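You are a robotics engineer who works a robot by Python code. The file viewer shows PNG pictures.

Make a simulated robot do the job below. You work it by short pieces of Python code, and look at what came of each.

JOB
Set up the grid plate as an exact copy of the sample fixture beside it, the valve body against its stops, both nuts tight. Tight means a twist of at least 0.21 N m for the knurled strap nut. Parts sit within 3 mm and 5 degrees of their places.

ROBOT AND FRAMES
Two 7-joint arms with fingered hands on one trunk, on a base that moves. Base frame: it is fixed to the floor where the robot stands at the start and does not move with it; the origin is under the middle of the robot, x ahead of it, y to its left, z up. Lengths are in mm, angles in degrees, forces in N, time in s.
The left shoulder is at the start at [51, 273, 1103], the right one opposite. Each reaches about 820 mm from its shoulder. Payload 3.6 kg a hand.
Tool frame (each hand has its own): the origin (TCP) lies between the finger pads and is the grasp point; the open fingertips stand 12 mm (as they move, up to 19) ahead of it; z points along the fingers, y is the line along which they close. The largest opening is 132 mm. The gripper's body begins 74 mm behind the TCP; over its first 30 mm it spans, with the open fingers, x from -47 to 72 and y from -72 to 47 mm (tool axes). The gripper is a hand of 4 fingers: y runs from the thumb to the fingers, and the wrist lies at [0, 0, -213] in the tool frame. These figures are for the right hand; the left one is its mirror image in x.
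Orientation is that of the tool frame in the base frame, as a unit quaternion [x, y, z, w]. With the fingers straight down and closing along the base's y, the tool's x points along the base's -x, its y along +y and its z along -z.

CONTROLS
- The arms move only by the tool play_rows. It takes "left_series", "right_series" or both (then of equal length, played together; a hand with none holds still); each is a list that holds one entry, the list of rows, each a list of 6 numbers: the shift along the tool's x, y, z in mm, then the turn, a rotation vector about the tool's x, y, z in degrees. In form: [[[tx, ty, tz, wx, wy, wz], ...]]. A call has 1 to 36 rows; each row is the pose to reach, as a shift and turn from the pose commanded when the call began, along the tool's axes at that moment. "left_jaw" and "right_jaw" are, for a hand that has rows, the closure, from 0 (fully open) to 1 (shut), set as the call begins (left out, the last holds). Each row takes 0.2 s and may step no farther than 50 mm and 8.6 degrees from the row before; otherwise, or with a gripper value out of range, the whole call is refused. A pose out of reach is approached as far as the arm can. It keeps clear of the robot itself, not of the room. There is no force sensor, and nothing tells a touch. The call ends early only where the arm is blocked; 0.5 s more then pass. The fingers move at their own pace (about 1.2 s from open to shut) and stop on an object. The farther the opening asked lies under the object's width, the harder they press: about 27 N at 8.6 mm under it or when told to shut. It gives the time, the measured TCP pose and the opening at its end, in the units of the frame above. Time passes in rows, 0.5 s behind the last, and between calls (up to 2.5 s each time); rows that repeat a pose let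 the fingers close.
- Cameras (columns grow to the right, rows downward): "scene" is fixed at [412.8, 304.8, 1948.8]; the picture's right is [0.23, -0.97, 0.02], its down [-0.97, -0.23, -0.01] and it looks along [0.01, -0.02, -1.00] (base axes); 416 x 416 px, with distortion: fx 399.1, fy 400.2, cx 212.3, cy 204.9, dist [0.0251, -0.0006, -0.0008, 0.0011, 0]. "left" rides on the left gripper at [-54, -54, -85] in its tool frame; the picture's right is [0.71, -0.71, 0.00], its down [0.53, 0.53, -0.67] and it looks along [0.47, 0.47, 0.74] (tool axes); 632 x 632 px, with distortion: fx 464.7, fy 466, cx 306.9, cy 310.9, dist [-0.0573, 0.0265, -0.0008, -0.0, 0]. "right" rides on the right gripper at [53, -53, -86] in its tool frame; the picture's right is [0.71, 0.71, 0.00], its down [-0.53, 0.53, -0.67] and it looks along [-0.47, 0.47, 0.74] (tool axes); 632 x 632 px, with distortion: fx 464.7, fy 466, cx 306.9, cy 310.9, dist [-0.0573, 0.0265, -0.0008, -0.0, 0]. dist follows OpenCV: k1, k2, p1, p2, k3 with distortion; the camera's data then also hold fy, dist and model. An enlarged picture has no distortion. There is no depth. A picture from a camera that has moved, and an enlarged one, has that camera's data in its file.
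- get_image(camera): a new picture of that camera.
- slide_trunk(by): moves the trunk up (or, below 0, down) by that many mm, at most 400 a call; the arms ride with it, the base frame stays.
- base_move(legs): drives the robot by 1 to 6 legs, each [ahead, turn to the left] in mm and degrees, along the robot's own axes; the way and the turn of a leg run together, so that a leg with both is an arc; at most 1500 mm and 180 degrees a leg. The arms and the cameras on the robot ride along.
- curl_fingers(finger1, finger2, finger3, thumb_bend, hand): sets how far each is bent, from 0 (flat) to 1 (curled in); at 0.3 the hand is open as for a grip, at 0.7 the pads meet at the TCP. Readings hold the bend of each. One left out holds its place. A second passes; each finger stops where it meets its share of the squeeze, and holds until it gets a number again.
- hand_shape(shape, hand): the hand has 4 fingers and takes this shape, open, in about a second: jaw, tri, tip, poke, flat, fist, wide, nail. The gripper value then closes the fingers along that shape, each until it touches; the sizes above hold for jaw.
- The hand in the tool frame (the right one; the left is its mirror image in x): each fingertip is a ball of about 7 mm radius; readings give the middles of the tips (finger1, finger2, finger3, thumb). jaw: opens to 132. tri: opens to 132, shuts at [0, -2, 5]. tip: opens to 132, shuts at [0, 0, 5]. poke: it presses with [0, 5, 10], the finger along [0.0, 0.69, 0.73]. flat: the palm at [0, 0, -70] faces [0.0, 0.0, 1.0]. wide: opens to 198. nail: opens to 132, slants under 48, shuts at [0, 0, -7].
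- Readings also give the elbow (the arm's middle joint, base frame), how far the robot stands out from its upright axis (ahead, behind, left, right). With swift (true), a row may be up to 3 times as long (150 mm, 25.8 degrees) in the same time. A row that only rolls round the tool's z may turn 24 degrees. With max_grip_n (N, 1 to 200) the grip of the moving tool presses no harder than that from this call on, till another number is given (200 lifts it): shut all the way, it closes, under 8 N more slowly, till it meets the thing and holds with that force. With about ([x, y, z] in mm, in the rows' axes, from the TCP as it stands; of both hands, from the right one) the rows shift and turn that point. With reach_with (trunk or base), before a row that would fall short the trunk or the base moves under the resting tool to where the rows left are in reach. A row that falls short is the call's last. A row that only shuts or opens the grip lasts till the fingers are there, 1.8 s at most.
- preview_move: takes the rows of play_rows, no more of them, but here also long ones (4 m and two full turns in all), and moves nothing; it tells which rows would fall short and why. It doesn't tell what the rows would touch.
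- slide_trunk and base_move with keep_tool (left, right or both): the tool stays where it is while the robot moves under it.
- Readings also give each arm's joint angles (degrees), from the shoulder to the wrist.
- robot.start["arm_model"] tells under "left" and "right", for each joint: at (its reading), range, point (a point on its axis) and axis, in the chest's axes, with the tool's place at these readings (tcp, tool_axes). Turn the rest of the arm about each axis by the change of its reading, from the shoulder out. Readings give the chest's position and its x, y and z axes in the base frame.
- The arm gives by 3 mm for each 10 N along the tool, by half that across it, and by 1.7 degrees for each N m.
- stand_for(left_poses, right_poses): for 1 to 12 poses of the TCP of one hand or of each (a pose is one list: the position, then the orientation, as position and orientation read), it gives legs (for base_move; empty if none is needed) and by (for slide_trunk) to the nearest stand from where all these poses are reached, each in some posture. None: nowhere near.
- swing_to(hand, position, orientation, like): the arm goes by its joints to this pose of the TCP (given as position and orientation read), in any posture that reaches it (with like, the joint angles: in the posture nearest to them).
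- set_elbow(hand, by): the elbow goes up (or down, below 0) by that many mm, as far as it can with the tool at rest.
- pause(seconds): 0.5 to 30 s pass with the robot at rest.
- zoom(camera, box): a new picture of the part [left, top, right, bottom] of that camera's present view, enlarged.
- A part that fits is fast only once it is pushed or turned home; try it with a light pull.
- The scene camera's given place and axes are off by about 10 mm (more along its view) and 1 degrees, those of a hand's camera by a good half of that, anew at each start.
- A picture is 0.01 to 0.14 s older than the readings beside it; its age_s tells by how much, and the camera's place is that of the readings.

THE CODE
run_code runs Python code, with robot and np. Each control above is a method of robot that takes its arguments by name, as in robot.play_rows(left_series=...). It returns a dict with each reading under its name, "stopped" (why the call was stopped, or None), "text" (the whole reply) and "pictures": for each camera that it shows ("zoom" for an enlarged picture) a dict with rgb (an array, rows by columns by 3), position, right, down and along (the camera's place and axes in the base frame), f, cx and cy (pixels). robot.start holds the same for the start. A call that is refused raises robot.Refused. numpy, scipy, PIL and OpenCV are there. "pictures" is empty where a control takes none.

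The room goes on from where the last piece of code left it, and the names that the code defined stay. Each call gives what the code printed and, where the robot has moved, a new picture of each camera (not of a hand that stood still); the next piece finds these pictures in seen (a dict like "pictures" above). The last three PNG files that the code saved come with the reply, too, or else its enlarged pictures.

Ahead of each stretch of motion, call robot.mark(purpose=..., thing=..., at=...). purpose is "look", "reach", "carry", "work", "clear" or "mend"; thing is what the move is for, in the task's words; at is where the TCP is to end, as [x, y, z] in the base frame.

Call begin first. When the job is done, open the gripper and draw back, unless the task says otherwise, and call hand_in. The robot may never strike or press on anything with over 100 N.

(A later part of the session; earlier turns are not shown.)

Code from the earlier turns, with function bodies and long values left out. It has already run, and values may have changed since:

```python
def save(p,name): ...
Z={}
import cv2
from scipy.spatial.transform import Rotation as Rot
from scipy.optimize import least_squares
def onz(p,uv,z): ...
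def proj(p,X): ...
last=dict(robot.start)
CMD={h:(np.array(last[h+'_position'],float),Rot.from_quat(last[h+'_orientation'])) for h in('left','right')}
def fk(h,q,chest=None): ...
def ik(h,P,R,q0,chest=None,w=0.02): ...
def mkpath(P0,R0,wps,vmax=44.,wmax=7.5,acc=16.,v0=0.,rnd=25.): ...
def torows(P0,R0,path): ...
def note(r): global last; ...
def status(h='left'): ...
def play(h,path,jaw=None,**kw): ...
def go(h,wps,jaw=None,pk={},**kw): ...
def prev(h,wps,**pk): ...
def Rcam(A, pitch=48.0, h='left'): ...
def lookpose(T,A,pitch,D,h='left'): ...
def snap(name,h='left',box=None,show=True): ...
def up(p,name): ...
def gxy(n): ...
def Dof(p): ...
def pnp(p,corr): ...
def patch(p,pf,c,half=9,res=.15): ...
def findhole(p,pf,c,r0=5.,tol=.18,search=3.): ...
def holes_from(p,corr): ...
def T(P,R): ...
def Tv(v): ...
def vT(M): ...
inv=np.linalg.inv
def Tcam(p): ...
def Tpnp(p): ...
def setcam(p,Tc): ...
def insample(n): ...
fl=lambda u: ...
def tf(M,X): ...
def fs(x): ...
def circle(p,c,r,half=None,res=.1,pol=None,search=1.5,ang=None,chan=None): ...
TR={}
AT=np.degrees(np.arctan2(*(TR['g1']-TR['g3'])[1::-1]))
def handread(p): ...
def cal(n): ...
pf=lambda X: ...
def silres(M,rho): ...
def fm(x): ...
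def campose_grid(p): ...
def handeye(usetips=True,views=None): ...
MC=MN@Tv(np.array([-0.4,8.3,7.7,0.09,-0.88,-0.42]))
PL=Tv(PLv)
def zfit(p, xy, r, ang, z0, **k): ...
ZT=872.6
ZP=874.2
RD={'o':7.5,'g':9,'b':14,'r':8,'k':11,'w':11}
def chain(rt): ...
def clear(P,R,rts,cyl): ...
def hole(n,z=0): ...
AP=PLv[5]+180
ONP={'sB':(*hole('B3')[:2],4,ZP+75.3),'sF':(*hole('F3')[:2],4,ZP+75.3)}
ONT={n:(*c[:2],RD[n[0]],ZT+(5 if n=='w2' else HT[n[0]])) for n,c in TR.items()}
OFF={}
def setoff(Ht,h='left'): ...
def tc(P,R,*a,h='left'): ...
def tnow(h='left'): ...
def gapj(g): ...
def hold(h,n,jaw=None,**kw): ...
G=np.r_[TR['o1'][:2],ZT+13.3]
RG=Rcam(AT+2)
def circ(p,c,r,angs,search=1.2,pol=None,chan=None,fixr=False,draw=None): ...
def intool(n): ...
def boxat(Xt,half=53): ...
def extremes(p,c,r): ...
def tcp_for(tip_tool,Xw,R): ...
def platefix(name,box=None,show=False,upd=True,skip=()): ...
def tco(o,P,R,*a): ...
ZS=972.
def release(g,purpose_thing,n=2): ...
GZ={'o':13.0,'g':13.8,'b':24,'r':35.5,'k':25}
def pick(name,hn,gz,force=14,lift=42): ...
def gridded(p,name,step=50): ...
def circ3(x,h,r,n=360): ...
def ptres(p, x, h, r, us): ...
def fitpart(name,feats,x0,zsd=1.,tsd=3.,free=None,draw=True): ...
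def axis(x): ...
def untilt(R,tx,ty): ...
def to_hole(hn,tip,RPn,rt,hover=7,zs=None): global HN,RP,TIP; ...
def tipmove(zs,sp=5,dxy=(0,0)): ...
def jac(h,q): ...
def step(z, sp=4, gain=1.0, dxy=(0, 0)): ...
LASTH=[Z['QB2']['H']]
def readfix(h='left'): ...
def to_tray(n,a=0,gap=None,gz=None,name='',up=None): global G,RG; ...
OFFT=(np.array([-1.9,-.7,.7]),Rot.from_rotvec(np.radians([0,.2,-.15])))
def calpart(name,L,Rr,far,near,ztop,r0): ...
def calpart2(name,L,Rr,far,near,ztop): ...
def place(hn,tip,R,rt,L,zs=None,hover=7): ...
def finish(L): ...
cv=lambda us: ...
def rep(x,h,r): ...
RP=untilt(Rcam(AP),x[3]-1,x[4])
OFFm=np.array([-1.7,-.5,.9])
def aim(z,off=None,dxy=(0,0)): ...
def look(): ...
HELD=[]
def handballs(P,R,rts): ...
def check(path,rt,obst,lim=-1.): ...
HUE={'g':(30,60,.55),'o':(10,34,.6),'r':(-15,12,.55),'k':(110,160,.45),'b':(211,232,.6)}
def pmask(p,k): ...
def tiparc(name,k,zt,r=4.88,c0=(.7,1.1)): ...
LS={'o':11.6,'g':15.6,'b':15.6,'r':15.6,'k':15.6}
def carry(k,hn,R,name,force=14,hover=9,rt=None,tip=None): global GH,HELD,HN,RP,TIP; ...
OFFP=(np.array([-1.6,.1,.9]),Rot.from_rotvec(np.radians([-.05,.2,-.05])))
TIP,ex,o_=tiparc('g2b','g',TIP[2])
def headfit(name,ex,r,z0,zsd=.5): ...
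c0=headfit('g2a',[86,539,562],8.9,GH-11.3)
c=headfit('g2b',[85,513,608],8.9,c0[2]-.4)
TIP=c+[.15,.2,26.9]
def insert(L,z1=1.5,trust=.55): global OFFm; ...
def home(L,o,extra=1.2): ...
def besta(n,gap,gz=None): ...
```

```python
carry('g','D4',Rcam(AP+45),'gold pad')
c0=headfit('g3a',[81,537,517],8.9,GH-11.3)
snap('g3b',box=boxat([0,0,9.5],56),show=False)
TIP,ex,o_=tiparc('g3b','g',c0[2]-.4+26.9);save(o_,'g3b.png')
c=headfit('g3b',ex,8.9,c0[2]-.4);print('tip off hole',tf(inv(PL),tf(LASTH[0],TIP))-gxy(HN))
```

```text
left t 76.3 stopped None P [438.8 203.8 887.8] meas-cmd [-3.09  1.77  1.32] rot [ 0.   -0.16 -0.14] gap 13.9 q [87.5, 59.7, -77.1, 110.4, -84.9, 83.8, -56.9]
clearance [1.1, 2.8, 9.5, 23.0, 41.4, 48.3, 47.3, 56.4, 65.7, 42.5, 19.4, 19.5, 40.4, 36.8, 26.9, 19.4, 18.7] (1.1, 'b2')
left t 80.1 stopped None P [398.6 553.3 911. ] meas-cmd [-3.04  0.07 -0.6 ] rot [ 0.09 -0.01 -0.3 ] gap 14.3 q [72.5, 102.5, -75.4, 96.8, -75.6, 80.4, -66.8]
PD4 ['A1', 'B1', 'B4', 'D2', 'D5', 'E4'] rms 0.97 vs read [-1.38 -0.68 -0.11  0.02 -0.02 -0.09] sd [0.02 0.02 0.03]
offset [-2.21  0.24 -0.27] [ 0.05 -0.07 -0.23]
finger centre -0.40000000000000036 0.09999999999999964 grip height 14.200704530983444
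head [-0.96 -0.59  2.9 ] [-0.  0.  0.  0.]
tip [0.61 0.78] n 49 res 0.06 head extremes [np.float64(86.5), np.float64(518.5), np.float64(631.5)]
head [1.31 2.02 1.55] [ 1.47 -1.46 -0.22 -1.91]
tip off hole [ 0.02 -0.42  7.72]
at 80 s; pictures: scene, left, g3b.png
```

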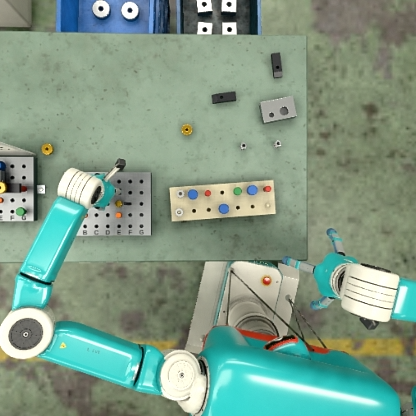

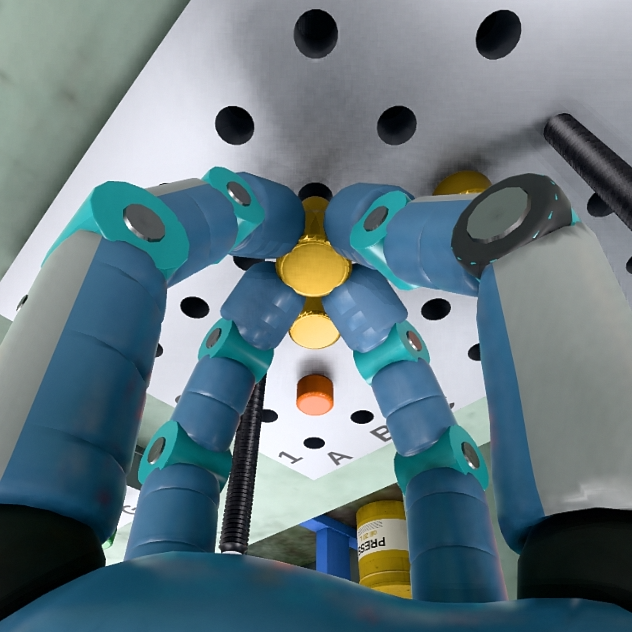

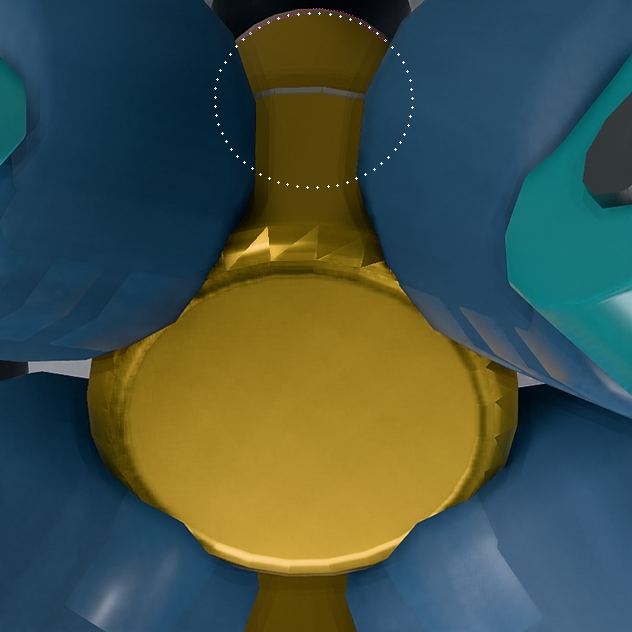

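```python
def tipman(name,us,zt,r=4.88):
    p=intool(name);E=np.array([onz(p,u,zt)[:2] for u in us]);s=least_squares(lambda a:np.hypot(*(E-a).T)-r,[.5,1]);print('tip',s.x,s.fun);return np.r_[s.x,zt]
c=headfit('g3b',[86.5,518.5,574],8.9,c0[2]-.4)
TIP=tipman('g3b',[(237,41),(260,22),(290,11),(315,8.5),(345,13),(370,26),(387,41)],c[2]+26.9)
print('tip off hole',tf(inv(PL),tf(LASTH[0],TIP))-gxy(HN))
insert(15.6)
```

```text
head [-0.58  0.16  2.32] [ 0.28 -0.28 -0.04 -0.37]
tip [0.36 0.63] [-0.05  0.    0.01  0.03  0.05 -0.02 -0.06]
tip off hole [ 0.17 -0.17  7.91]
left t 81.0 stopped None P [397.7 554.1 905.4] meas-cmd [-3.79  0.6   0.74] rot [ 0.09 -0.01 -0.18] gap 14.3 q [71.8, 102.3, -75.7, 96.7, -75.8, 79.4, -66.9]
QD4 ['A1', 'B1', 'B4', 'D2', 'D5', 'E4'] rms 0.95 vs read [-0.49 -0.06  0.76  0.04 -0.04 -0.08] sd [0.02 0.02 0.03]
   tip off hole [-0.71  0.21  1.36] offset [-1.9   0.92  0.11]
left t 81.9 stopped None P [398.6 555.2 901.3] meas-cmd [-2.87  2.07  0.29] rot [ 0.09 -0.01 -0.18] gap 14.3 q [71.4, 102.2, -75.8, 97.0, -76.0, 78.9, -66.6]
QD4 ['A1', 'B1', 'B4', 'D2', 'D5', 'E4'] rms 1.12 vs read [-0.84 -1.1   0.06  0.02  0.04 -0.03] sd [0.02 0.02 0.03]
   tip off hole [ 0.08 -0.33 -2.19] offset [-2.21  0.4   0.22]
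left t 83.0 stopped None P [398.4 553.9 888.7] meas-cmd [-3.07  0.77  2.3 ] rot [ 0.09 -0.01 -0.18] gap 14.0 q [70.1, 101.7, -76.4, 97.3, -76.5, 76.9, -66.4]
QD4 ['A1', 'B1', 'B4', 'D2'] rms 0.35 vs read [ 0.33 -1.13 -0.38 -0.04  0.04 -0.03] sd [0.03 0.03 0.04]
   tip off hole [  0.13  -0.67 -15.34] offset [-2.53  0.26  1.69]
at 83 s; pictures: scene, left
```

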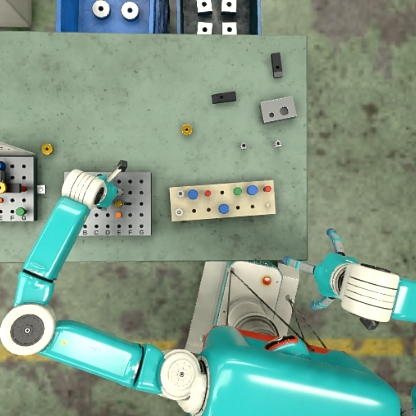

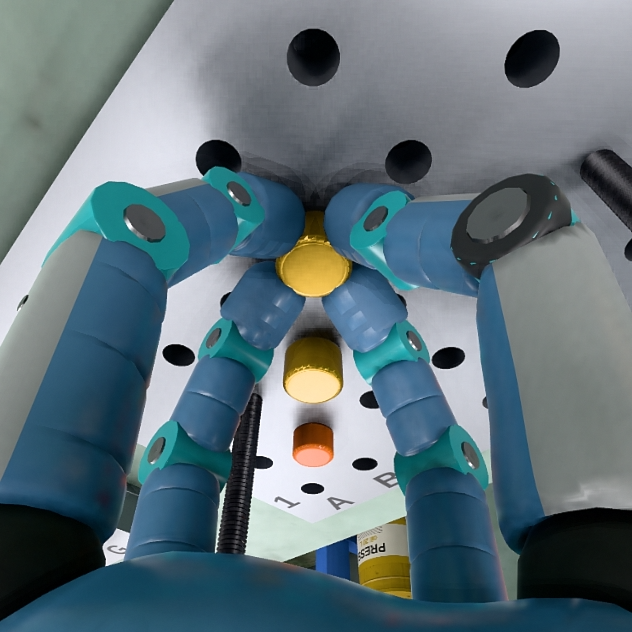

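```python
ONP['D4']=(*hole('D4')[:2],9,ZP+12)
GZ['b']=23.5
p_=dict(ONP)
for hn in('B4','C5','E5'):
    print(hn,[(a,*clear(hole(hn,GZ['b']),Rcam(AP+a),23.5,p_)) for a in(-45,-30,-15,0,15,30,45)]);p_[hn]=(*hole(hn)[:2],14,ZP+25)
release(25,'gold pad in D4',n=3)
to_tray('b1',a=besta('b1',36),gap=36,name='blue stop')
snap('b1a',box=boxat([0,0,9],85))
```

```text
B4 [(-45, -12.6, 'sB'), (-30, -5.0, 'sB'), (-15, 2.3, 'sB'), (0, 1.6, 'C3'), (15, 2.3, 'sB'), (30, -5.0, 'sB'), (45, -12.6, 'sB')]
C5 [(-45, 7.2, 'B4'), (-30, -1.2, 'B4'), (-15, -8.4, 'B4'), (0, -10.3, 'B4'), (15, -8.4, 'B4'), (30, -1.2, 'B4'), (45, 7.2, 'B4')]
E5 [(-45, 2.0, 'C5'), (-30, 4.6, 'C5'), (-15, 3.2, 'D4'), (0, 1.6, 'D4'), (15, 3.2, 'D4'), (30, 4.6, 'C5'), (45, 2.0, 'C5')]
left t 84.7 stopped None P [399.5 554.4 887.5] meas-cmd [-1.97  1.27  1.1 ] rot [ 0.09 -0.01 -0.3 ] gap 23.8 q [70.0, 101.6, -76.4, 97.1, -76.5, 76.8, -66.4]
(4.0, 0)
clearance [7.9, 13.7, 21.4, 19.9, 7.3, 11.1, 42.9, 52.8, 32.4, 14.8, 12.1] (7.3, 'sF')
left t 86.2 stopped None P [415.1 479.1 972.2] meas-cmd [-1.9   0.23  2.24] rot [0.08 0.09 0.09] gap 25.8 q [78.6, 97.2, -66.9, 101.7, -75.1, 92.0, -66.6]
left t 87.8 stopped None P [447.8 329.6 914.7] meas-cmd [-0.12 -1.42  0.8 ] rot [-0.2   0.37 -0.26] gap 36.4 q [80.5, 77.3, -69.3, 108.4, -81.6, 88.1, -68.8]
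offset [-0.4  -1.6   0.22] [-0.23  0.36 -0.23]
correction [ -1.5    0.9  -18.02]
left t 89.3 stopped None P [445.  330.9 897.6] meas-cmd [-1.64 -0.89  1.72] rot [-0.11  0.23 -0.15] gap 36.4 q [79.0, 77.3, -71.1, 109.2, -83.3, 85.3, -68.5]
offset [-1.99  0.1   1.59] [-0.15  0.24 -0.1 ]
at grasp, off [-1.37  1.57  1.37]
at 89 s; pictures: scene, left, b1a.png
```

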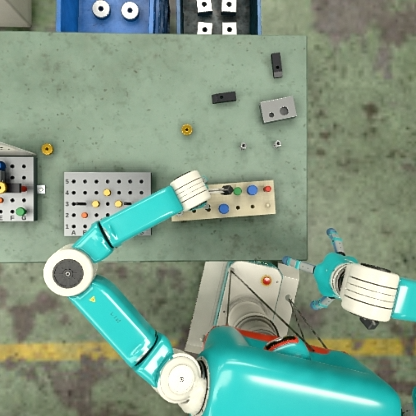

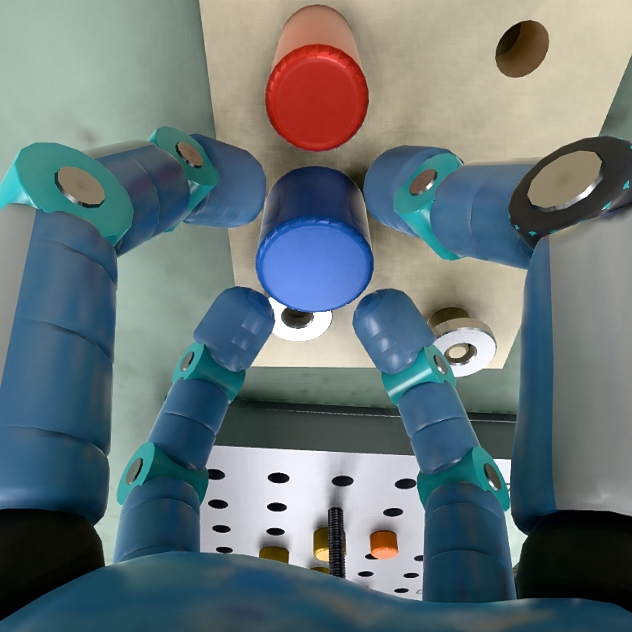

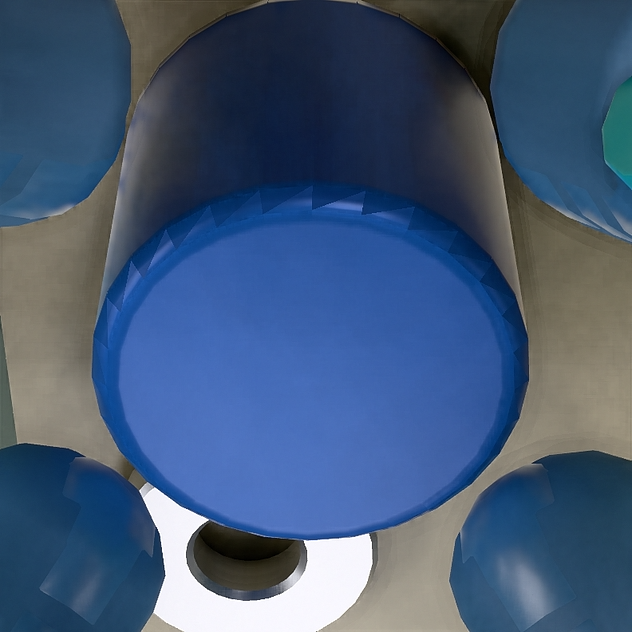

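```python
BB=boxat([0,0,10.5],88)
snap('b1b',box=BB)
carry('b','B4',Rcam(AP),'blue stop',hover=10)
snap('b1c',box=BB)
```

```text
left t 90.6 stopped None P [445.  330.7 897.5] meas-cmd [-1.64 -1.09  1.62] rot [-0.11  0.23 -0.15] gap 22.2 q [79.0, 77.2, -71.1, 109.2, -83.3, 85.3, -68.5]
clearance [6.9, 12.5, 16.6, 29.1, 52.4, 72.8, 43.3, 21.3, 23.0, 39.7, 24.9, 16.4, 8.1, 7.2, 7.2] (6.9, 'w2')
left t 94.1 stopped None P [386.3 611.  924.8] meas-cmd [-0.71 -0.32  1.53] rot [ 0.03  0.06 -0.07] gap 22.1 q [64.6, 104.4, -68.4, 87.6, -73.8, 82.7, -122.7]
PB4 ['A5', 'C2', 'C4', 'C5'] rms 0.5 vs read [-0.14  0.07 -0.16  0.01 -0.02 -0.03] sd [0.06 0.03 0.03]
offset [-0.58 -0.17  1.51] [-0.07  0.09 -0.04]
finger centre -1.0 -0.25 grip height 24.8747359756145
at 94 s; pictures: scene, left, b1b.png, b1c.png
```

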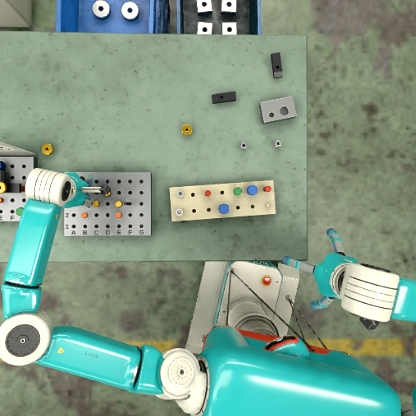

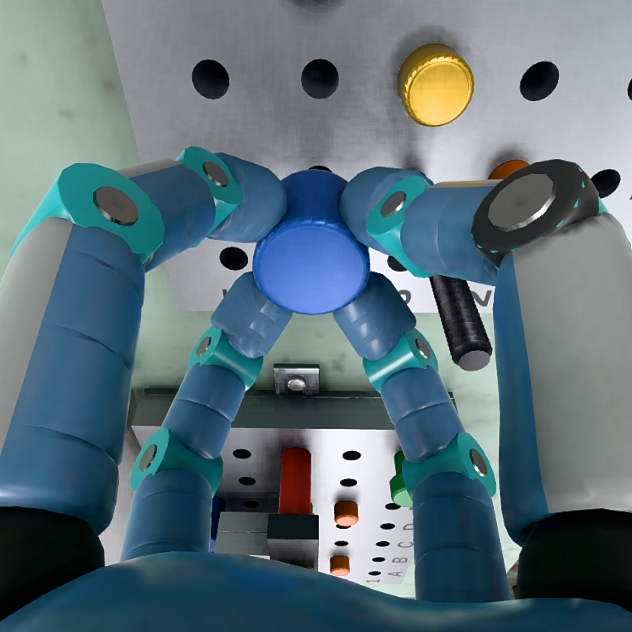

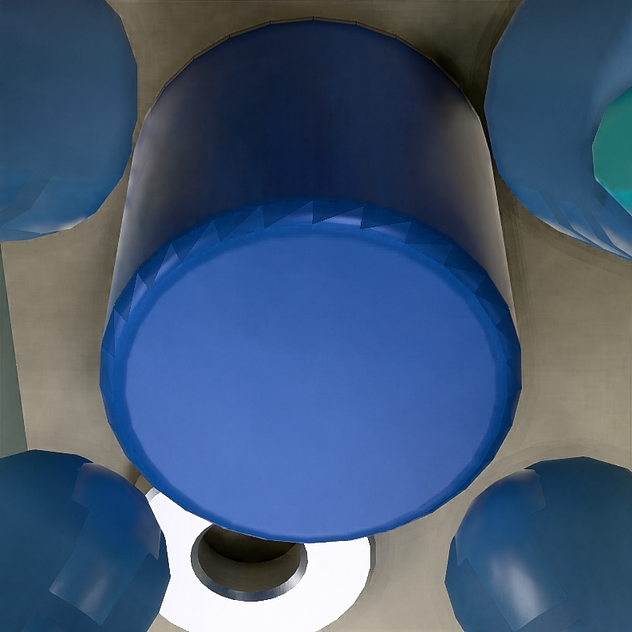

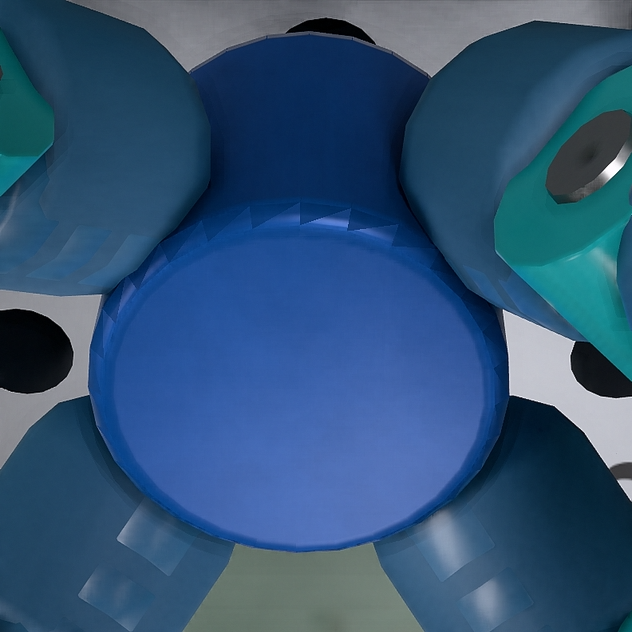

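```python
tb=[(99.5,380),(521.5,380),(315,543)];bb=[(270,22),(313,16.5),(356,24),(228,36),(400,38),(191,62),(437,64)]
p=intool('b1b')
s=least_squares(lambda y:np.r_[ptres(p,np.r_[y[:3],0,0],0,y[3],tb),ptres(p,np.r_[y[:3],0,0],y[4],y[3]+.05,bb),(y[3]-13.95)/.05,(y[2]+y[4]-GH)/.5],[0,0,1,14,24]);print(s.x,s.fun);rb,hb=s.x[3:];zb=s.x[2]
x=fitpart('b1c',[(0,rb,[(89,385),(510,385),(305,553)]),(hb,rb+.05,[(266,36.5),(310,31),(354,38),(225,50),(396,53),(190,72),(428,77)])],[0,0,zb-.3,0,0],zsd=.4)
TIP=x[:3]+axis(x)*(hb+15.6);print(TIP,'tip off hole',tf(inv(PL),tf(LASTH[0],TIP))-gxy(HN))
```

```text
[-0.51 -0.05  2.06 13.83 24.32] [-1.82 -1.96  0.86  0.98  2.15 -0.61  0.69  0.5  -2.27 -1.33 -2.41  3.  ]
b1c pose [-0.3   1.22  2.16  0.57  0.86] rms 0.94 sd [0.29 0.28 0.22 0.78 0.81]
[ 0.3   0.82 42.07] tip off hole [0.94 1.03 8.52]
at 94 s; pictures: none, as the robot has not moved
```

```python
q=cal(Z['_r']);print(circ(q,np.r_[TR['o1'][:2],ZT],5.5,[(0,358)],search=2.5),TR['o1'])
print('red',circ(q,np.r_[TR['r1'][:2],ZT+36.3],7.9,[(AT-100,AT+100)],search=2),TR['r1'])
print('blue',tf(handread(Z['_r']),s.x[:3]),TR['b1'])
c=insample('L2a');print(extremes(c,gxy('E5')+[0,0,24.3],13.85),extremes(c,gxy('E5')+[0,0,25.3],13.85),631-np.array([587,6]))
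```

```text
(array([415.63, 279.23, 872.6 ]), 5.506, 0.026) [415.94 279.18 881.  ]
red (array([457.48, 292.  , 908.9 ]), 7.888, 0.04) [457.92 292.22 909.  ]
blue [445.08 331.6  895.41] [446.02 330.32 898.  ]
[ 41.37 192.75 621.87 521.57] [ 40.21 191.97 625.81 525.58] [ 44 625]
at 94 s; pictures: none, as the robot has not moved
```

```python
s=least_squares(lambda y:np.r_[ptres(p,np.r_[y[:3],0,0],0,y[3],tb),ptres(p,np.r_[y[:3],0,0],y[4],y[3]+.05,bb),(y[2]+y[4]-GH-.1)/.05],[0,0,1,14,24]);print(s.x);rb,hb=s.x[3:];zb=s.x[2]
x=fitpart('b1c',[(0,rb,[(89,385),(510,385),(305,553)]),(hb,rb+.05,[(266,36.5),(310,31),(354,38),(225,50),(396,53),(190,72),(428,77)])],[0,0,zb-.3,0,0],zsd=.4)
TIP=x[:3]+axis(x)*(hb+15.6);print(TIP,'tip off hole',tf(inv(PL),tf(LASTH[0],TIP))-gxy(HN))
insert(15.6)
snap('b1d',box=BB)
```

```text
[-1.29 -0.83  0.27 13.41 24.7 ]
b1c pose [-1.65 -0.16  0.   -0.83  2.14] rms 0.59 sd [0.28 0.27 0.23 0.67 0.7 ]
[-0.14  0.42 40.27] tip off hole [ 1.53  1.05 10.32]
left t 95.0 stopped None P [384.2 613.3 914.9] meas-cmd [-1.9   0.85  0.17] rot [ 0.03  0.06 -0.07] gap 22.0 q [63.4, 104.5, -69.0, 88.0, -73.7, 81.0, -123.0]
QB4 ['A5', 'C2', 'C4', 'C5'] rms 1.18 vs read [-0.5  -0.36 -0.46  0.   -0.06 -0.09] sd [0.06 0.03 0.04]
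   tip off hole [-0.53 -0.58  0.85] offset [-1.73  0.34  0.58]
left t 95.9 stopped None P [384.8 613.5 912.6] meas-cmd [-1.64  1.25  1.01] rot [ 0.03  0.06 -0.07] gap 22.7 q [63.2, 104.4, -69.1, 88.0, -73.8, 80.5, -122.9]
QB4 ['C2', 'C4', 'C5'] rms 0.85 vs read [-0.18 -0.76  0.49 -0.03 -0.03 -0.1 ] sd [0.06 0.07 0.08]
   tip off hole [-0.29 -0.24 -2.15] offset [-1.68  0.34  0.73]
left t 97.0 stopped None P [384.6 612.9 899.8] meas-cmd [-1.84  0.65  2.86] rot [ 0.03  0.06 -0.07] gap 22.5 q [61.8, 103.9, -69.7, 88.2, -74.0, 78.5, -122.8]
QB4 ['C2', 'C4', 'C5'] rms 1.5 vs read [-0.64  0.31  0.48 -0.07 -0.06 -0.02] sd [0.05 0.05 0.08]
   tip off hole [ -0.29  -0.24 -15.06] offset [-1.71  0.33  2.47]
at 97 s; pictures: scene, left, b1d.png
```

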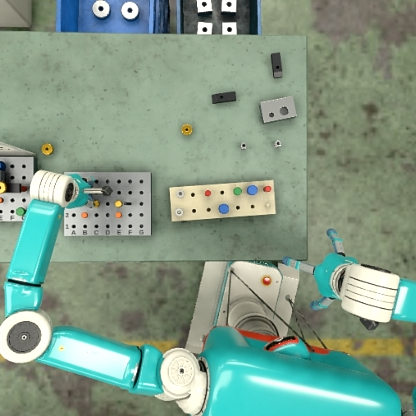

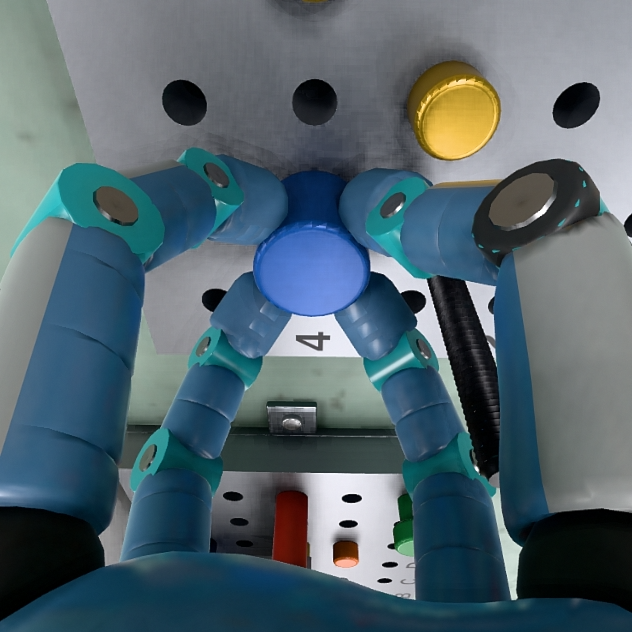

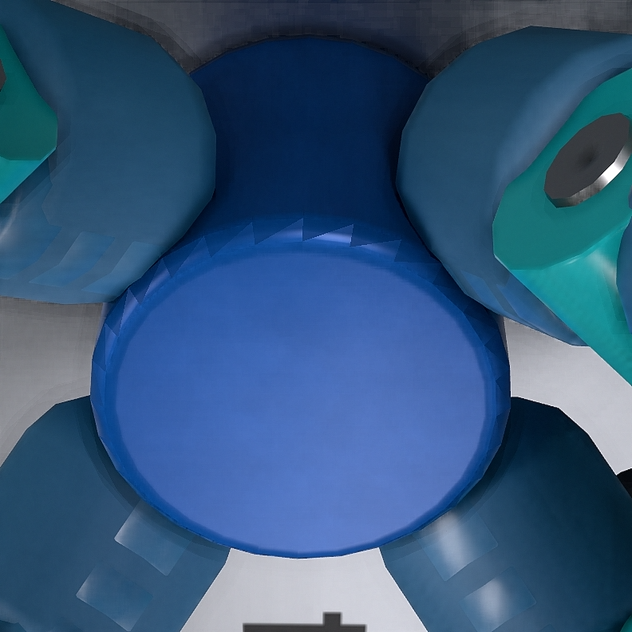

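```python
q=setcam(Z['b1d'],inv(PL)@LASTH[0]@MC);c=gxy('B4')
s=least_squares(lambda y:np.r_[extremes(q,c+[y[0],y[1],y[2]],y[3])[:3]-[91,511,558],extremes(q,c+[y[0],y[1],0],y[3]+.05)[3]-36,y[:2]/.2],[0,0,24,13.5]);print(s.x,s.fun)
hb,rb=s.x[2:]
def to_tray(n,a=0,gap=None,gz=None,name=''):
    global G,RG
    k=n[0];G=np.r_[TR[n][:2],ZT+(gz or GZ[k])];RG=Rcam(AT+a);Pn,Rn=tnow();gap=gap or 2*RD[k]+7.5
    wp=[tc(np.r_[Pn[:2],ZS+6],Rn,None,20),tco(OFFT,np.r_[G[:2],max(G[2]+62,960)],RG,None,28),tco(OFFT,G+[0,0,20],RG,30,0),tco(OFFT,G,RG,10)]
    path=mkpath(*CMD['left'],wp);ob={**ONP,**{m:v for m,v in ONT.items() if m!=n}}
    check(path,max(gap,last['left_finger_gap'])/2+6.5,ob)
    robot.mark(purpose='reach',thing=name,at=[float(x) for x in G])
    if abs(gap-last['left_finger_gap'])<3.2: play('left',path)
    else:
        play('left',path[:4]);play('left',path[4:],gapj(gap))
    H=readfix();setoff(H);print('at grasp, off',H[:3,3]-G);ONT.pop(n,None)
OFFT=(np.array([-2.0,-.2,.6]),Rot.from_rotvec(np.radians([-.05,.15,-.15])))
ONP['B4']=(*hole('B4')[:2],13.7,ZP+25)
for n in('b2','b3'):ONT[n]=(*ONT[n][:2],13.7,ZT+25)
release(35,'blue stop in B4',n=3)
to_tray('b2',a=besta('b2',35),gap=35,name='second blue stop')
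snap('b2a',box=BB)
```

```text
[-0.09  0.18 24.73 13.5 ] [ 0.25  0.03  0.04 -0.22 -0.46  0.88]
left t 98.5 stopped None P [385.9 612.8 898.7] meas-cmd [-0.54  0.55  1.76] rot [ 0.03  0.06 -0.07] gap 34.7 q [61.8, 103.8, -69.8, 88.2, -74.0, 78.4, -122.8]
(3.9, 10)
clearance [3.0, 8.6, 6.2, 11.6, 13.5, 9.6, 8.6, 36.9, 63.8, 42.4, 40.3, 37.0, 21.1, 11.3, 6.9, 3.9] (3.0, 'B4')
left t 102.1 stopped None P [429.3 241.8 896.2] meas-cmd [-0.54  0.56  0.7 ] rot [-0.16  0.17  0.03] gap 34.7 q [78.9, 65.2, -66.7, 114.0, -86.5, 89.6, -41.9]
offset [-1.15  0.59  0.45] [-0.21  0.17  0.06]
at grasp, off [ 0.85  0.79 -0.15]
at 102 s; pictures: scene, left, b2a.png
```

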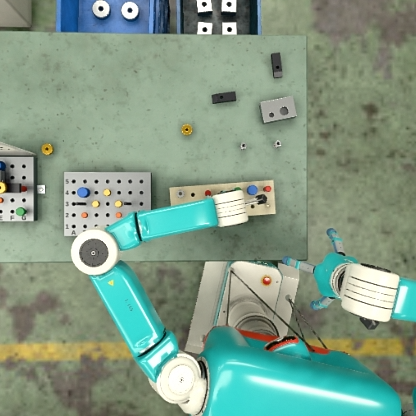

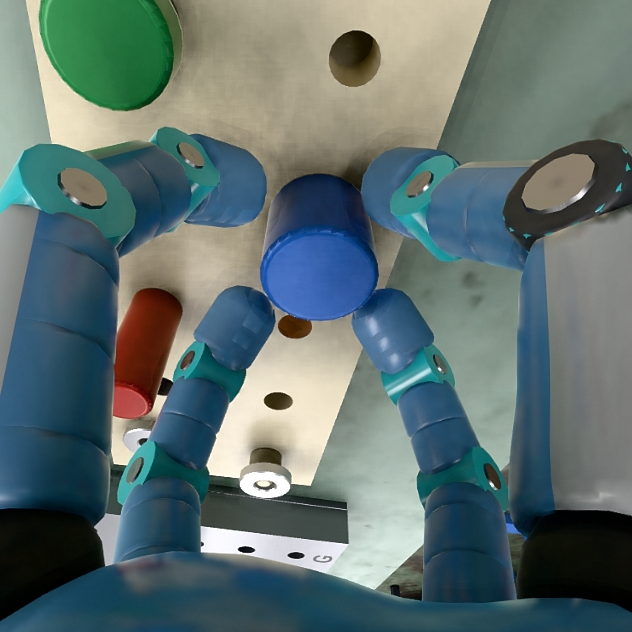

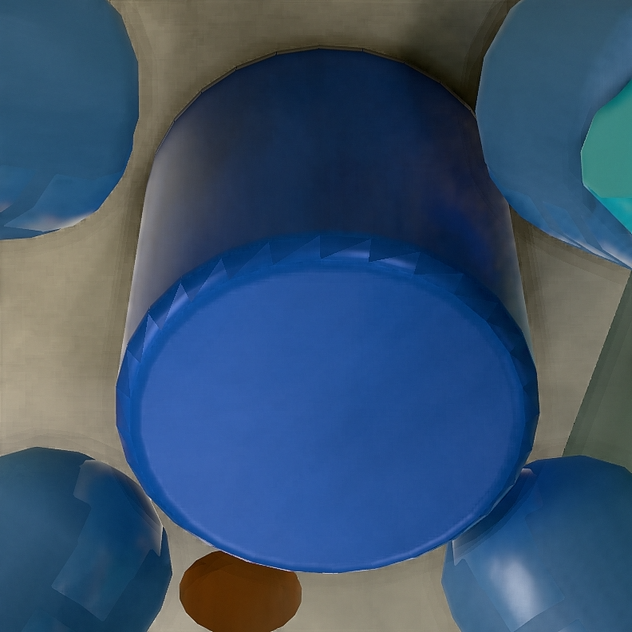

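```python
carry('b','C5',Rcam(AP+45),'blue stop',hover=9)
snap('b2b',box=BB)
```

```text
left t 103.3 stopped None P [429.1 241.6 896.4] meas-cmd [-0.74  0.36  0.9 ] rot [-0.16  0.17  0.03] gap 22.2 q [78.9, 65.2, -66.7, 114.1, -86.5, 89.6, -41.8]
clearance [6.4, 10.7, 18.5, 35.5, 47.1, 46.3, 54.0, 71.7, 55.4, 35.2, 34.4, 52.1, 55.8, 41.9, 30.3, 20.6, 15.9] (6.4, 'r1')
left t 107.2 stopped None P [421.5 590.  922.4] meas-cmd [-2.48  0.71  1.65] rot [-0.05  0.2  -0.06] gap 22.4 q [66.2, 97.4, -66.3, 83.9, -76.9, 85.6, -74.2]
PC5 ['A5', 'C2', 'D5', 'E4'] rms 0.24 vs read [ 0.2  -1.32 -1.11 -0.03 -0.01 -0.08] sd [0.02 0.03 0.03]
offset [-1.71  0.33  1.84] [-0.12  0.23 -0.08]
finger centre 0.1999999999999993 0.05000000000000071 grip height 23.353947574686003
at 107 s; pictures: scene, left, b2b.png
```

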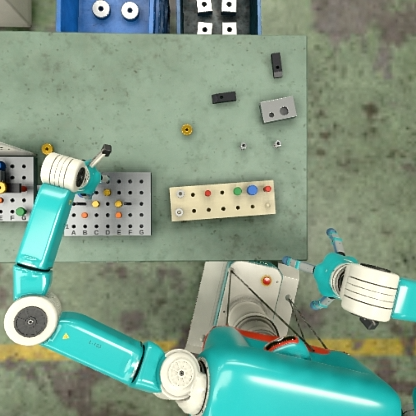

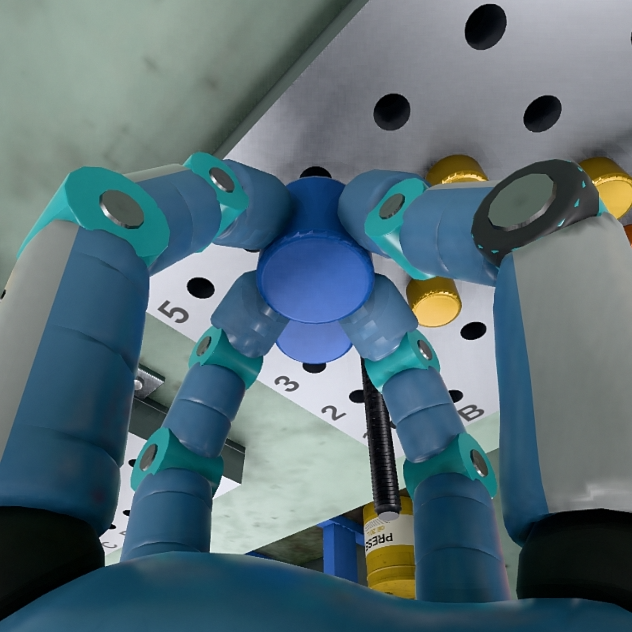

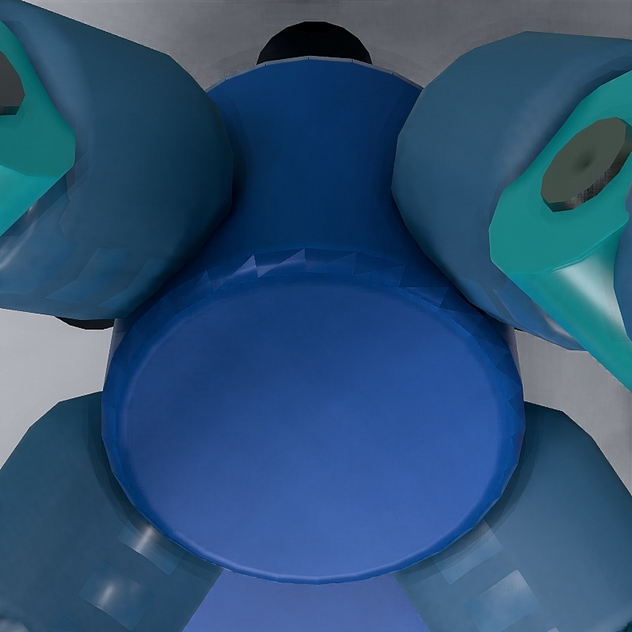

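```python
rb,hb=13.48,24.72
x0=fitpart('b2a',[(0,rb,[(116,410),(539.5,410),(325,573)]),(hb,rb+.05,[(283,51),(327,45.5),(371,51),(241,65),(415,66)])],[0,0,GH-hb,0,0],zsd=.4)
x=fitpart('b2b',[(0,rb,[(101.5,420),(524,420),(310,584)]),(hb,rb+.05,[(265,62),(308,56),(352,59),(225,79),(392,72),(424,89)])],[0,0,x0[2]-.3,0,0],zsd=.4)
TIP=x[:3]+axis(x)*(hb+15.3);print(TIP,'tip off hole',tf(inv(PL),tf(LASTH[0],TIP))-gxy(HN),'axis',PL[:3,:3].T@LASTH[0][:3,:3]@axis(x))
```

```text
b2a pose [ 0.49 -0.61 -1.12 -0.24  0.01] rms 0.27 sd [0.31 0.31 0.22 0.87 0.89]
b2b pose [ 0.41  0.66 -1.46  0.51 -0.16] rms 0.52 sd [0.3  0.29 0.21 0.81 0.88]
[ 0.3   0.3  38.56] tip off hole [0.59 0.22 9.83] axis [ 0.01  0.   -1.  ]
at 107 s; pictures: none, as the robot has not moved
```

```python
ok=insert(15.3)
o=tf(inv(PL),tf(LASTH[0],TIP))-gxy(HN)
if ok and o[2]<-14.3:
    ONP['C5']=(*hole('C5')[:2],13.5,ZP+25.5)
    release(35,'blue stop in C5',n=3)
    to_tray('b3',a=besta('b3',35),gap=35,name='third blue stop')
    snap('b3a',box=BB)
```

```text
left t 108.1 stopped None P [421.9 590.6 915.7] meas-cmd [-1.69  0.67  2.86] rot [-0.05  0.2  -0.06] gap 21.6 q [65.3, 97.2, -66.6, 84.0, -77.0, 84.4, -74.2]
QC5 ['A5', 'D5', 'E4'] rms 0.03 vs read [-0.35 -0.26  0.26 -0.02 -0.02 -0.02] sd [0.06 0.03 0.04]
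   tip off hole [0.43 0.74 1.8 ] offset [-0.86 -0.03  1.71]
left t 109.0 stopped None P [421.  591.9 911.7] meas-cmd [-2.18  1.85  2.95] rot [-0.05  0.2  -0.06] gap 21.6 q [64.8, 97.3, -66.7, 84.2, -76.9, 83.8, -74.2]
QC5 ['A5', 'D5', 'E4'] rms 0.18 vs read [ 0.   -1.35  0.4   0.05 -0.05 -0.02] sd [0.05 0.03 0.04]
   tip off hole [-0.31 -0.41 -2.02] offset [-1.77  0.33  1.99]
left t 110.1 stopped None P [419.5 589.8 896.8] meas-cmd [-3.68 -0.25  2.53] rot [-0.04  0.09 -0.06] gap 21.7 q [63.4, 96.9, -67.2, 84.6, -77.2, 81.7, -74.0]
too few holes ['D5']
   tip off hole [ -0.95  -1.38 -15.65] offset [-2.89  0.68  2.84]
left t 111.6 stopped None P [422.  590.6 895.3] meas-cmd [-1.18  0.55  1.03] rot [-0.05  0.2  -0.06] gap 33.9 q [63.3, 96.8, -67.2, 84.5, -77.2, 81.7, -74.1]
(4.0, 0)
clearance [3.7, 8.0, 25.4, 43.8, 24.5, 23.0, 38.8, 68.0, 45.7, 43.0, 41.8, 49.4, 37.5, 17.2, 11.5, 8.5, 8.1] (3.7, 'C5')
left t 115.4 stopped None P [493.9 178.1 896.6] meas-cmd [-1.63  0.13  1.1 ] rot [-0.08  0.04  0.1 ] gap 33.9 q [84.6, 49.5, -68.9, 94.5, -88.2, 91.6, -55.0]
offset [-1.86 -0.23  1.34] [-0.08  0.01  0.09]
at grasp, off [ 0.14 -0.03  0.74]
at 115 s; pictures: scene, left, b3a.png
```

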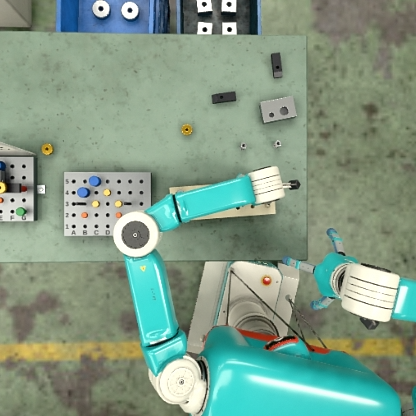

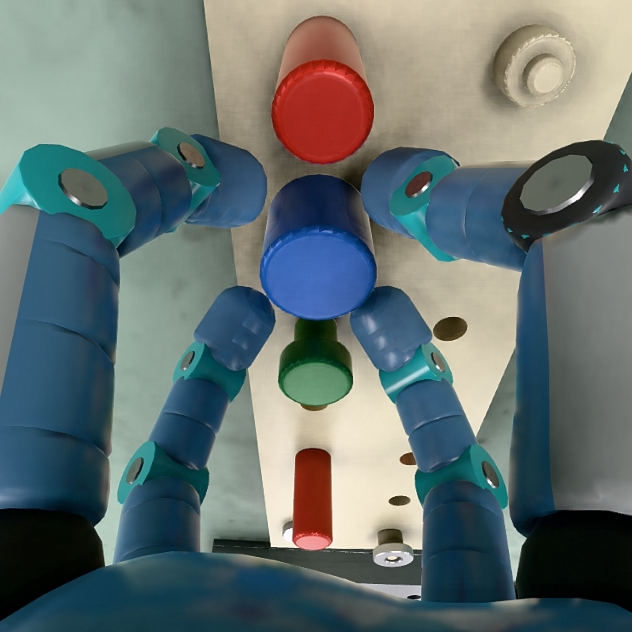

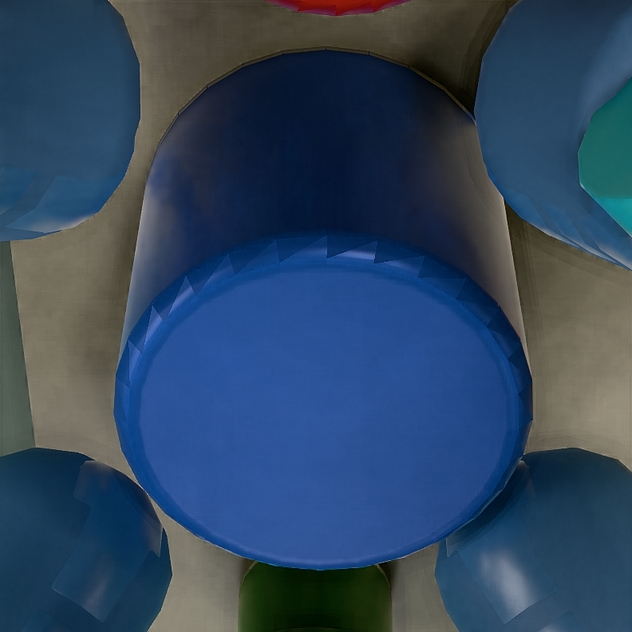

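```python
carry('b','E5',Rcam(AP-24),'blue stop',hover=9)
snap('b3b',box=BB)
```

```text
left t 116.8 stopped None P [493.7 178.  896.6] meas-cmd [-1.83  0.03  1.1 ] rot [-0.19  0.07  0.1 ] gap 22.1 q [84.6, 49.5, -68.9, 94.6, -88.2, 91.6, -55.0]
clearance [8.7, 11.1, 14.5, 26.5, 44.0, 53.3, 45.1, 45.9, 63.7, 75.2, 58.1, 50.8, 50.1, 37.8, 22.8, 12.5, 7.4] (7.4, 'sF')
left t 120.7 stopped None P [432.8 530.2 924.4] meas-cmd [-3.5  -0.5   2.76] rot [0.16 0.35 0.04] gap 22.2 q [67.9, 94.8, -64.1, 92.1, -78.8, 87.2, -131.6]
PE5 ['E4', 'F5'] rms 0.06 vs read [ 0.3   0.21  0.9  -0.01 -0.02 -0.06] sd [0.09 0.11 0.09]
offset [-3.42  0.    1.6 ] [0.18 0.4  0.12]
finger centre 0.7000000000000011 0.8000000000000007 grip height 24.241937834203213
at 121 s; pictures: scene, left, b3b.png
```

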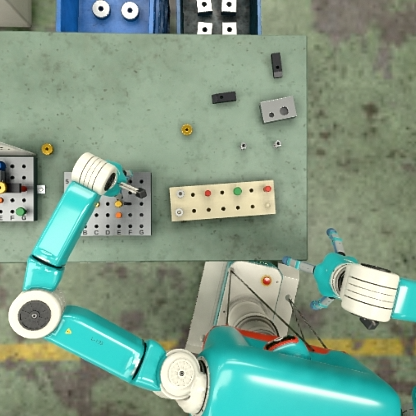

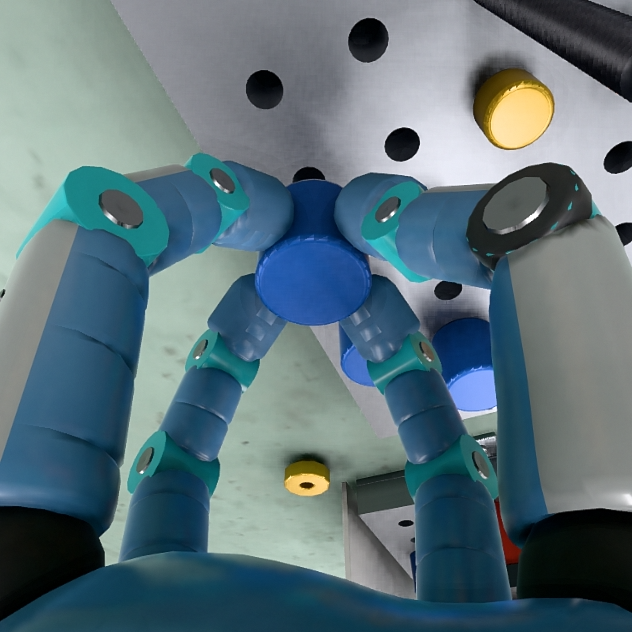

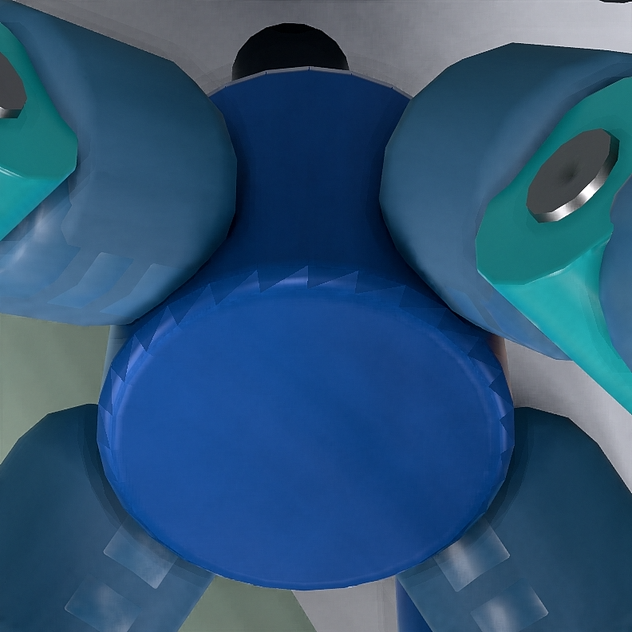

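```python
x0=fitpart('b3a',[(0,rb,[(113.5,405),(533,405),(322,571)]),(hb,rb+.05,[(285,52),(328,47),(372,52),(243,64),(415,66)])],[0,0,GH-hb,0,0],zsd=.4)
x=fitpart('b3b',[(0,rb,[(97,435),(515,435),(305,590)]),(hb,rb+.05,[(266,71),(310,66),(353,71),(225,86),(393,86)])],[0,0,x0[2]-.3,0,0],zsd=.4)
TIP=x[:3]+axis(x)*(hb+15.3);print(TIP,'tip off hole',tf(inv(PL),tf(LASTH[0],TIP))-gxy(HN),'axis',PL[:3,:3].T@LASTH[0][:3,:3]@axis(x))
ok=insert(15.3)
o=tf(inv(PL),tf(LASTH[0],TIP))-gxy(HN)
ONP['B4']=(*hole('B4')[:2],13.5,ZP+25.5)
p_={**ONP,'E5':(*hole('E5')[:2],13.5,ZP+25.5)}
for gz in(35,37):
  for hn in('A3','G3'):print(gz,hn,[(a,*clear(hole(hn,gz),Rcam(AP+a),18,p_)) for a in(-15,-8,0,8,15)])
snap('b3c',box=BB)
```

```text
b3a pose [ 0.87  0.18 -0.34  1.33 -0.2 ] rms 0.39 sd [0.27 0.26 0.2  0.79 0.84]
b3b pose [ 0.93  1.78 -0.94  0.85 -0.44] rms 0.55 sd [0.37 0.36 0.22 1.06 1.08]
[ 0.62  1.19 39.08] tip off hole [-0.55 -1.82  9.97] axis [ 0.01 -0.01 -1.  ]
left t 121.6 stopped None P [435.  530.4 917.1] meas-cmd [-2.38 -0.13  3.61] rot [0.16 0.35 0.04] gap 22.2 q [67.1, 94.2, -64.4, 91.8, -79.3, 86.1, -131.7]
QE5 ['C4', 'E4', 'F5'] rms 0.31 vs read [ 0.11  0.33  0.89 -0.09 -0.01 -0.04] sd [0.03 0.09 0.08]
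   tip off hole [-0.13  0.45  1.58] offset [-2.28  0.29  1.36]
left t 122.5 stopped None P [433.5 530.4 910.5] meas-cmd [-3.67 -0.02  0.89] rot [0.21 0.45 0.04] gap 22.2 q [66.7, 94.2, -64.5, 92.1, -79.4, 85.5, -131.6]
QE5 ['C4', 'F5'] rms 0.02 vs read [-0.63  0.98  0.04 -0.01 -0.02 -0.05] sd [0.04 0.09 0.18]
   tip off hole [-0.22 -0.14 -2.68] offset [-2.59  0.35  0.99]
left t 123.4 stopped None P [434.2 530.5 898.4] meas-cmd [-2.97  0.08  2.61] rot [0.26 0.3  0.04] gap 22.2 q [65.3, 93.8, -64.9, 92.3, -80.0, 83.7, -131.4]
QE5 ['C4', 'F4', 'F5'] rms 0.28 vs read [-0.35 -0.32 -0.2  -0.11 -0.01 -0.06] sd [0.02 0.04 0.05]
   tip off hole [  0.13  -0.2  -15.32] offset [-2.67 -0.06  2.16]
35 A3 [(-15, 1.7, 'B4'), (-8, 0.9, 'B4'), (0, 0.6, 'B4'), (8, 0.9, 'B4'), (15, 1.7, 'B4')]
35 G3 [(-15, 2.2, 'sF'), (-8, 5.3, 'sF'), (0, 8.5, 'sF'), (8, 5.3, 'sF'), (15, 2.2, 'sF')]
37 A3 [(-15, 2.2, 'sB'), (-8, 2.3, 'B4'), (0, 2.1, 'B4'), (8, 2.3, 'B4'), (15, 2.2, 'sB')]
37 G3 [(-15, 2.2, 'sF'), (-8, 5.3, 'sF'), (0, 8.5, 'sF'), (8, 5.3, 'sF'), (15, 2.2, 'sF')]
at 123 s; pictures: scene, left, b3c.png
```

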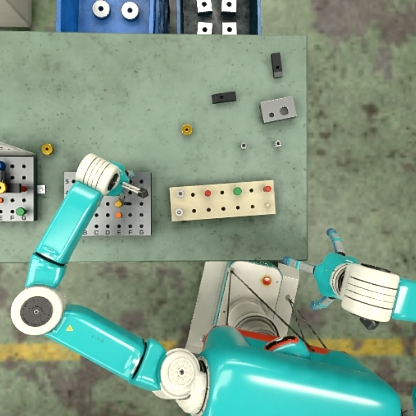

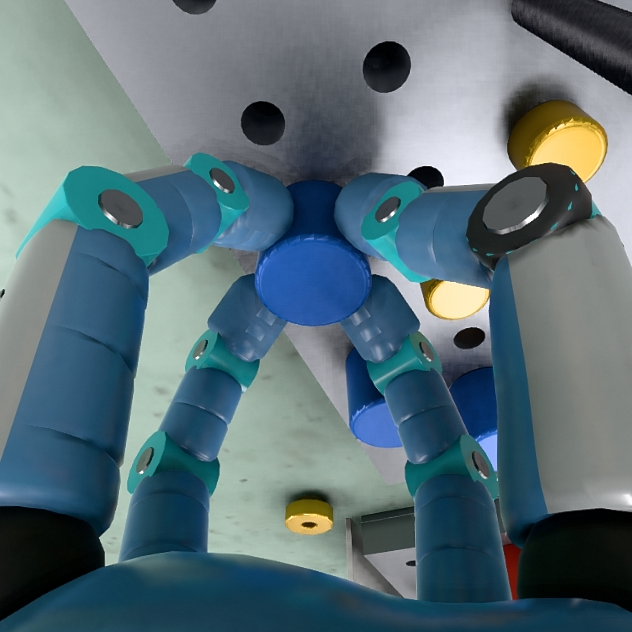

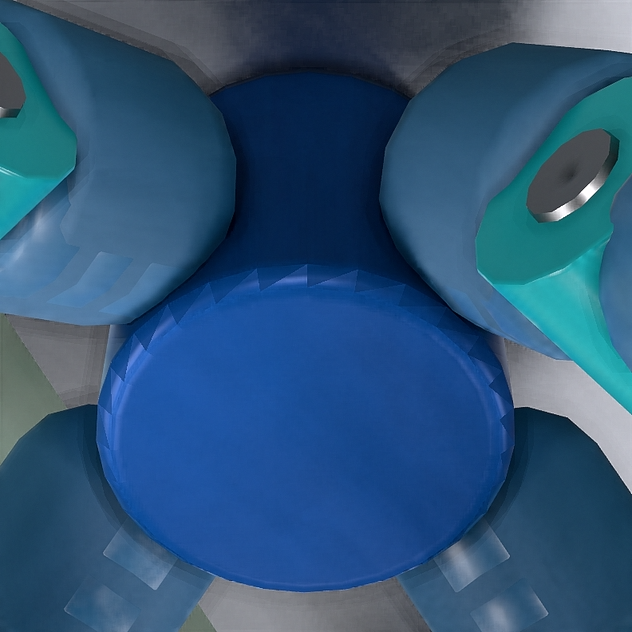

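```python
ONP['E5']=(*hole('E5')[:2],13.5,ZP+25.5);GZ['r']=36
release(34,'blue stop in E5',n=3)
to_tray('r1',a=35,gap=25,name='red heel pin')
BR=boxat([0,0,19],85)
snap('r1a',box=BR)
```

```text
left t 124.9 stopped None P [435.1 530.5 897.3] meas-cmd [-2.07  0.08  1.51] rot [0.16 0.35 0.04] gap 33.0 q [65.3, 93.6, -64.9, 92.1, -80.0, 83.7, -131.4]
clearance [0.7, 4.8, 15.0, 27.5, 30.7, 29.4, 39.8, 61.9, 77.5, 76.1, 78.1, 70.0, 51.2, 41.4, 34.9, 30.2] (0.7, 'E5')
left t 126.3 stopped None P [436.1 503.6 977. ] meas-cmd [-3.65  0.14  1.33] rot [ 0.2   0.21 -0.11] gap 33.0 q [73.6, 93.4, -60.0, 92.9, -77.8, 95.9, -120.2]
left t 129.1 stopped None P [456.9 291.7 907.8] meas-cmd [-3.02 -0.72 -0.2 ] rot [-0.07  0.38 -0.04] gap 23.9 q [78.4, 69.6, -65.6, 106.7, -84.9, 90.8, -28.4]
offset [-3.47 -1.34 -0.77] [-0.03  0.36 -0.04]
at grasp, off [-1.47 -1.14 -1.37]
at 129 s; pictures: scene, left, r1a.png
```

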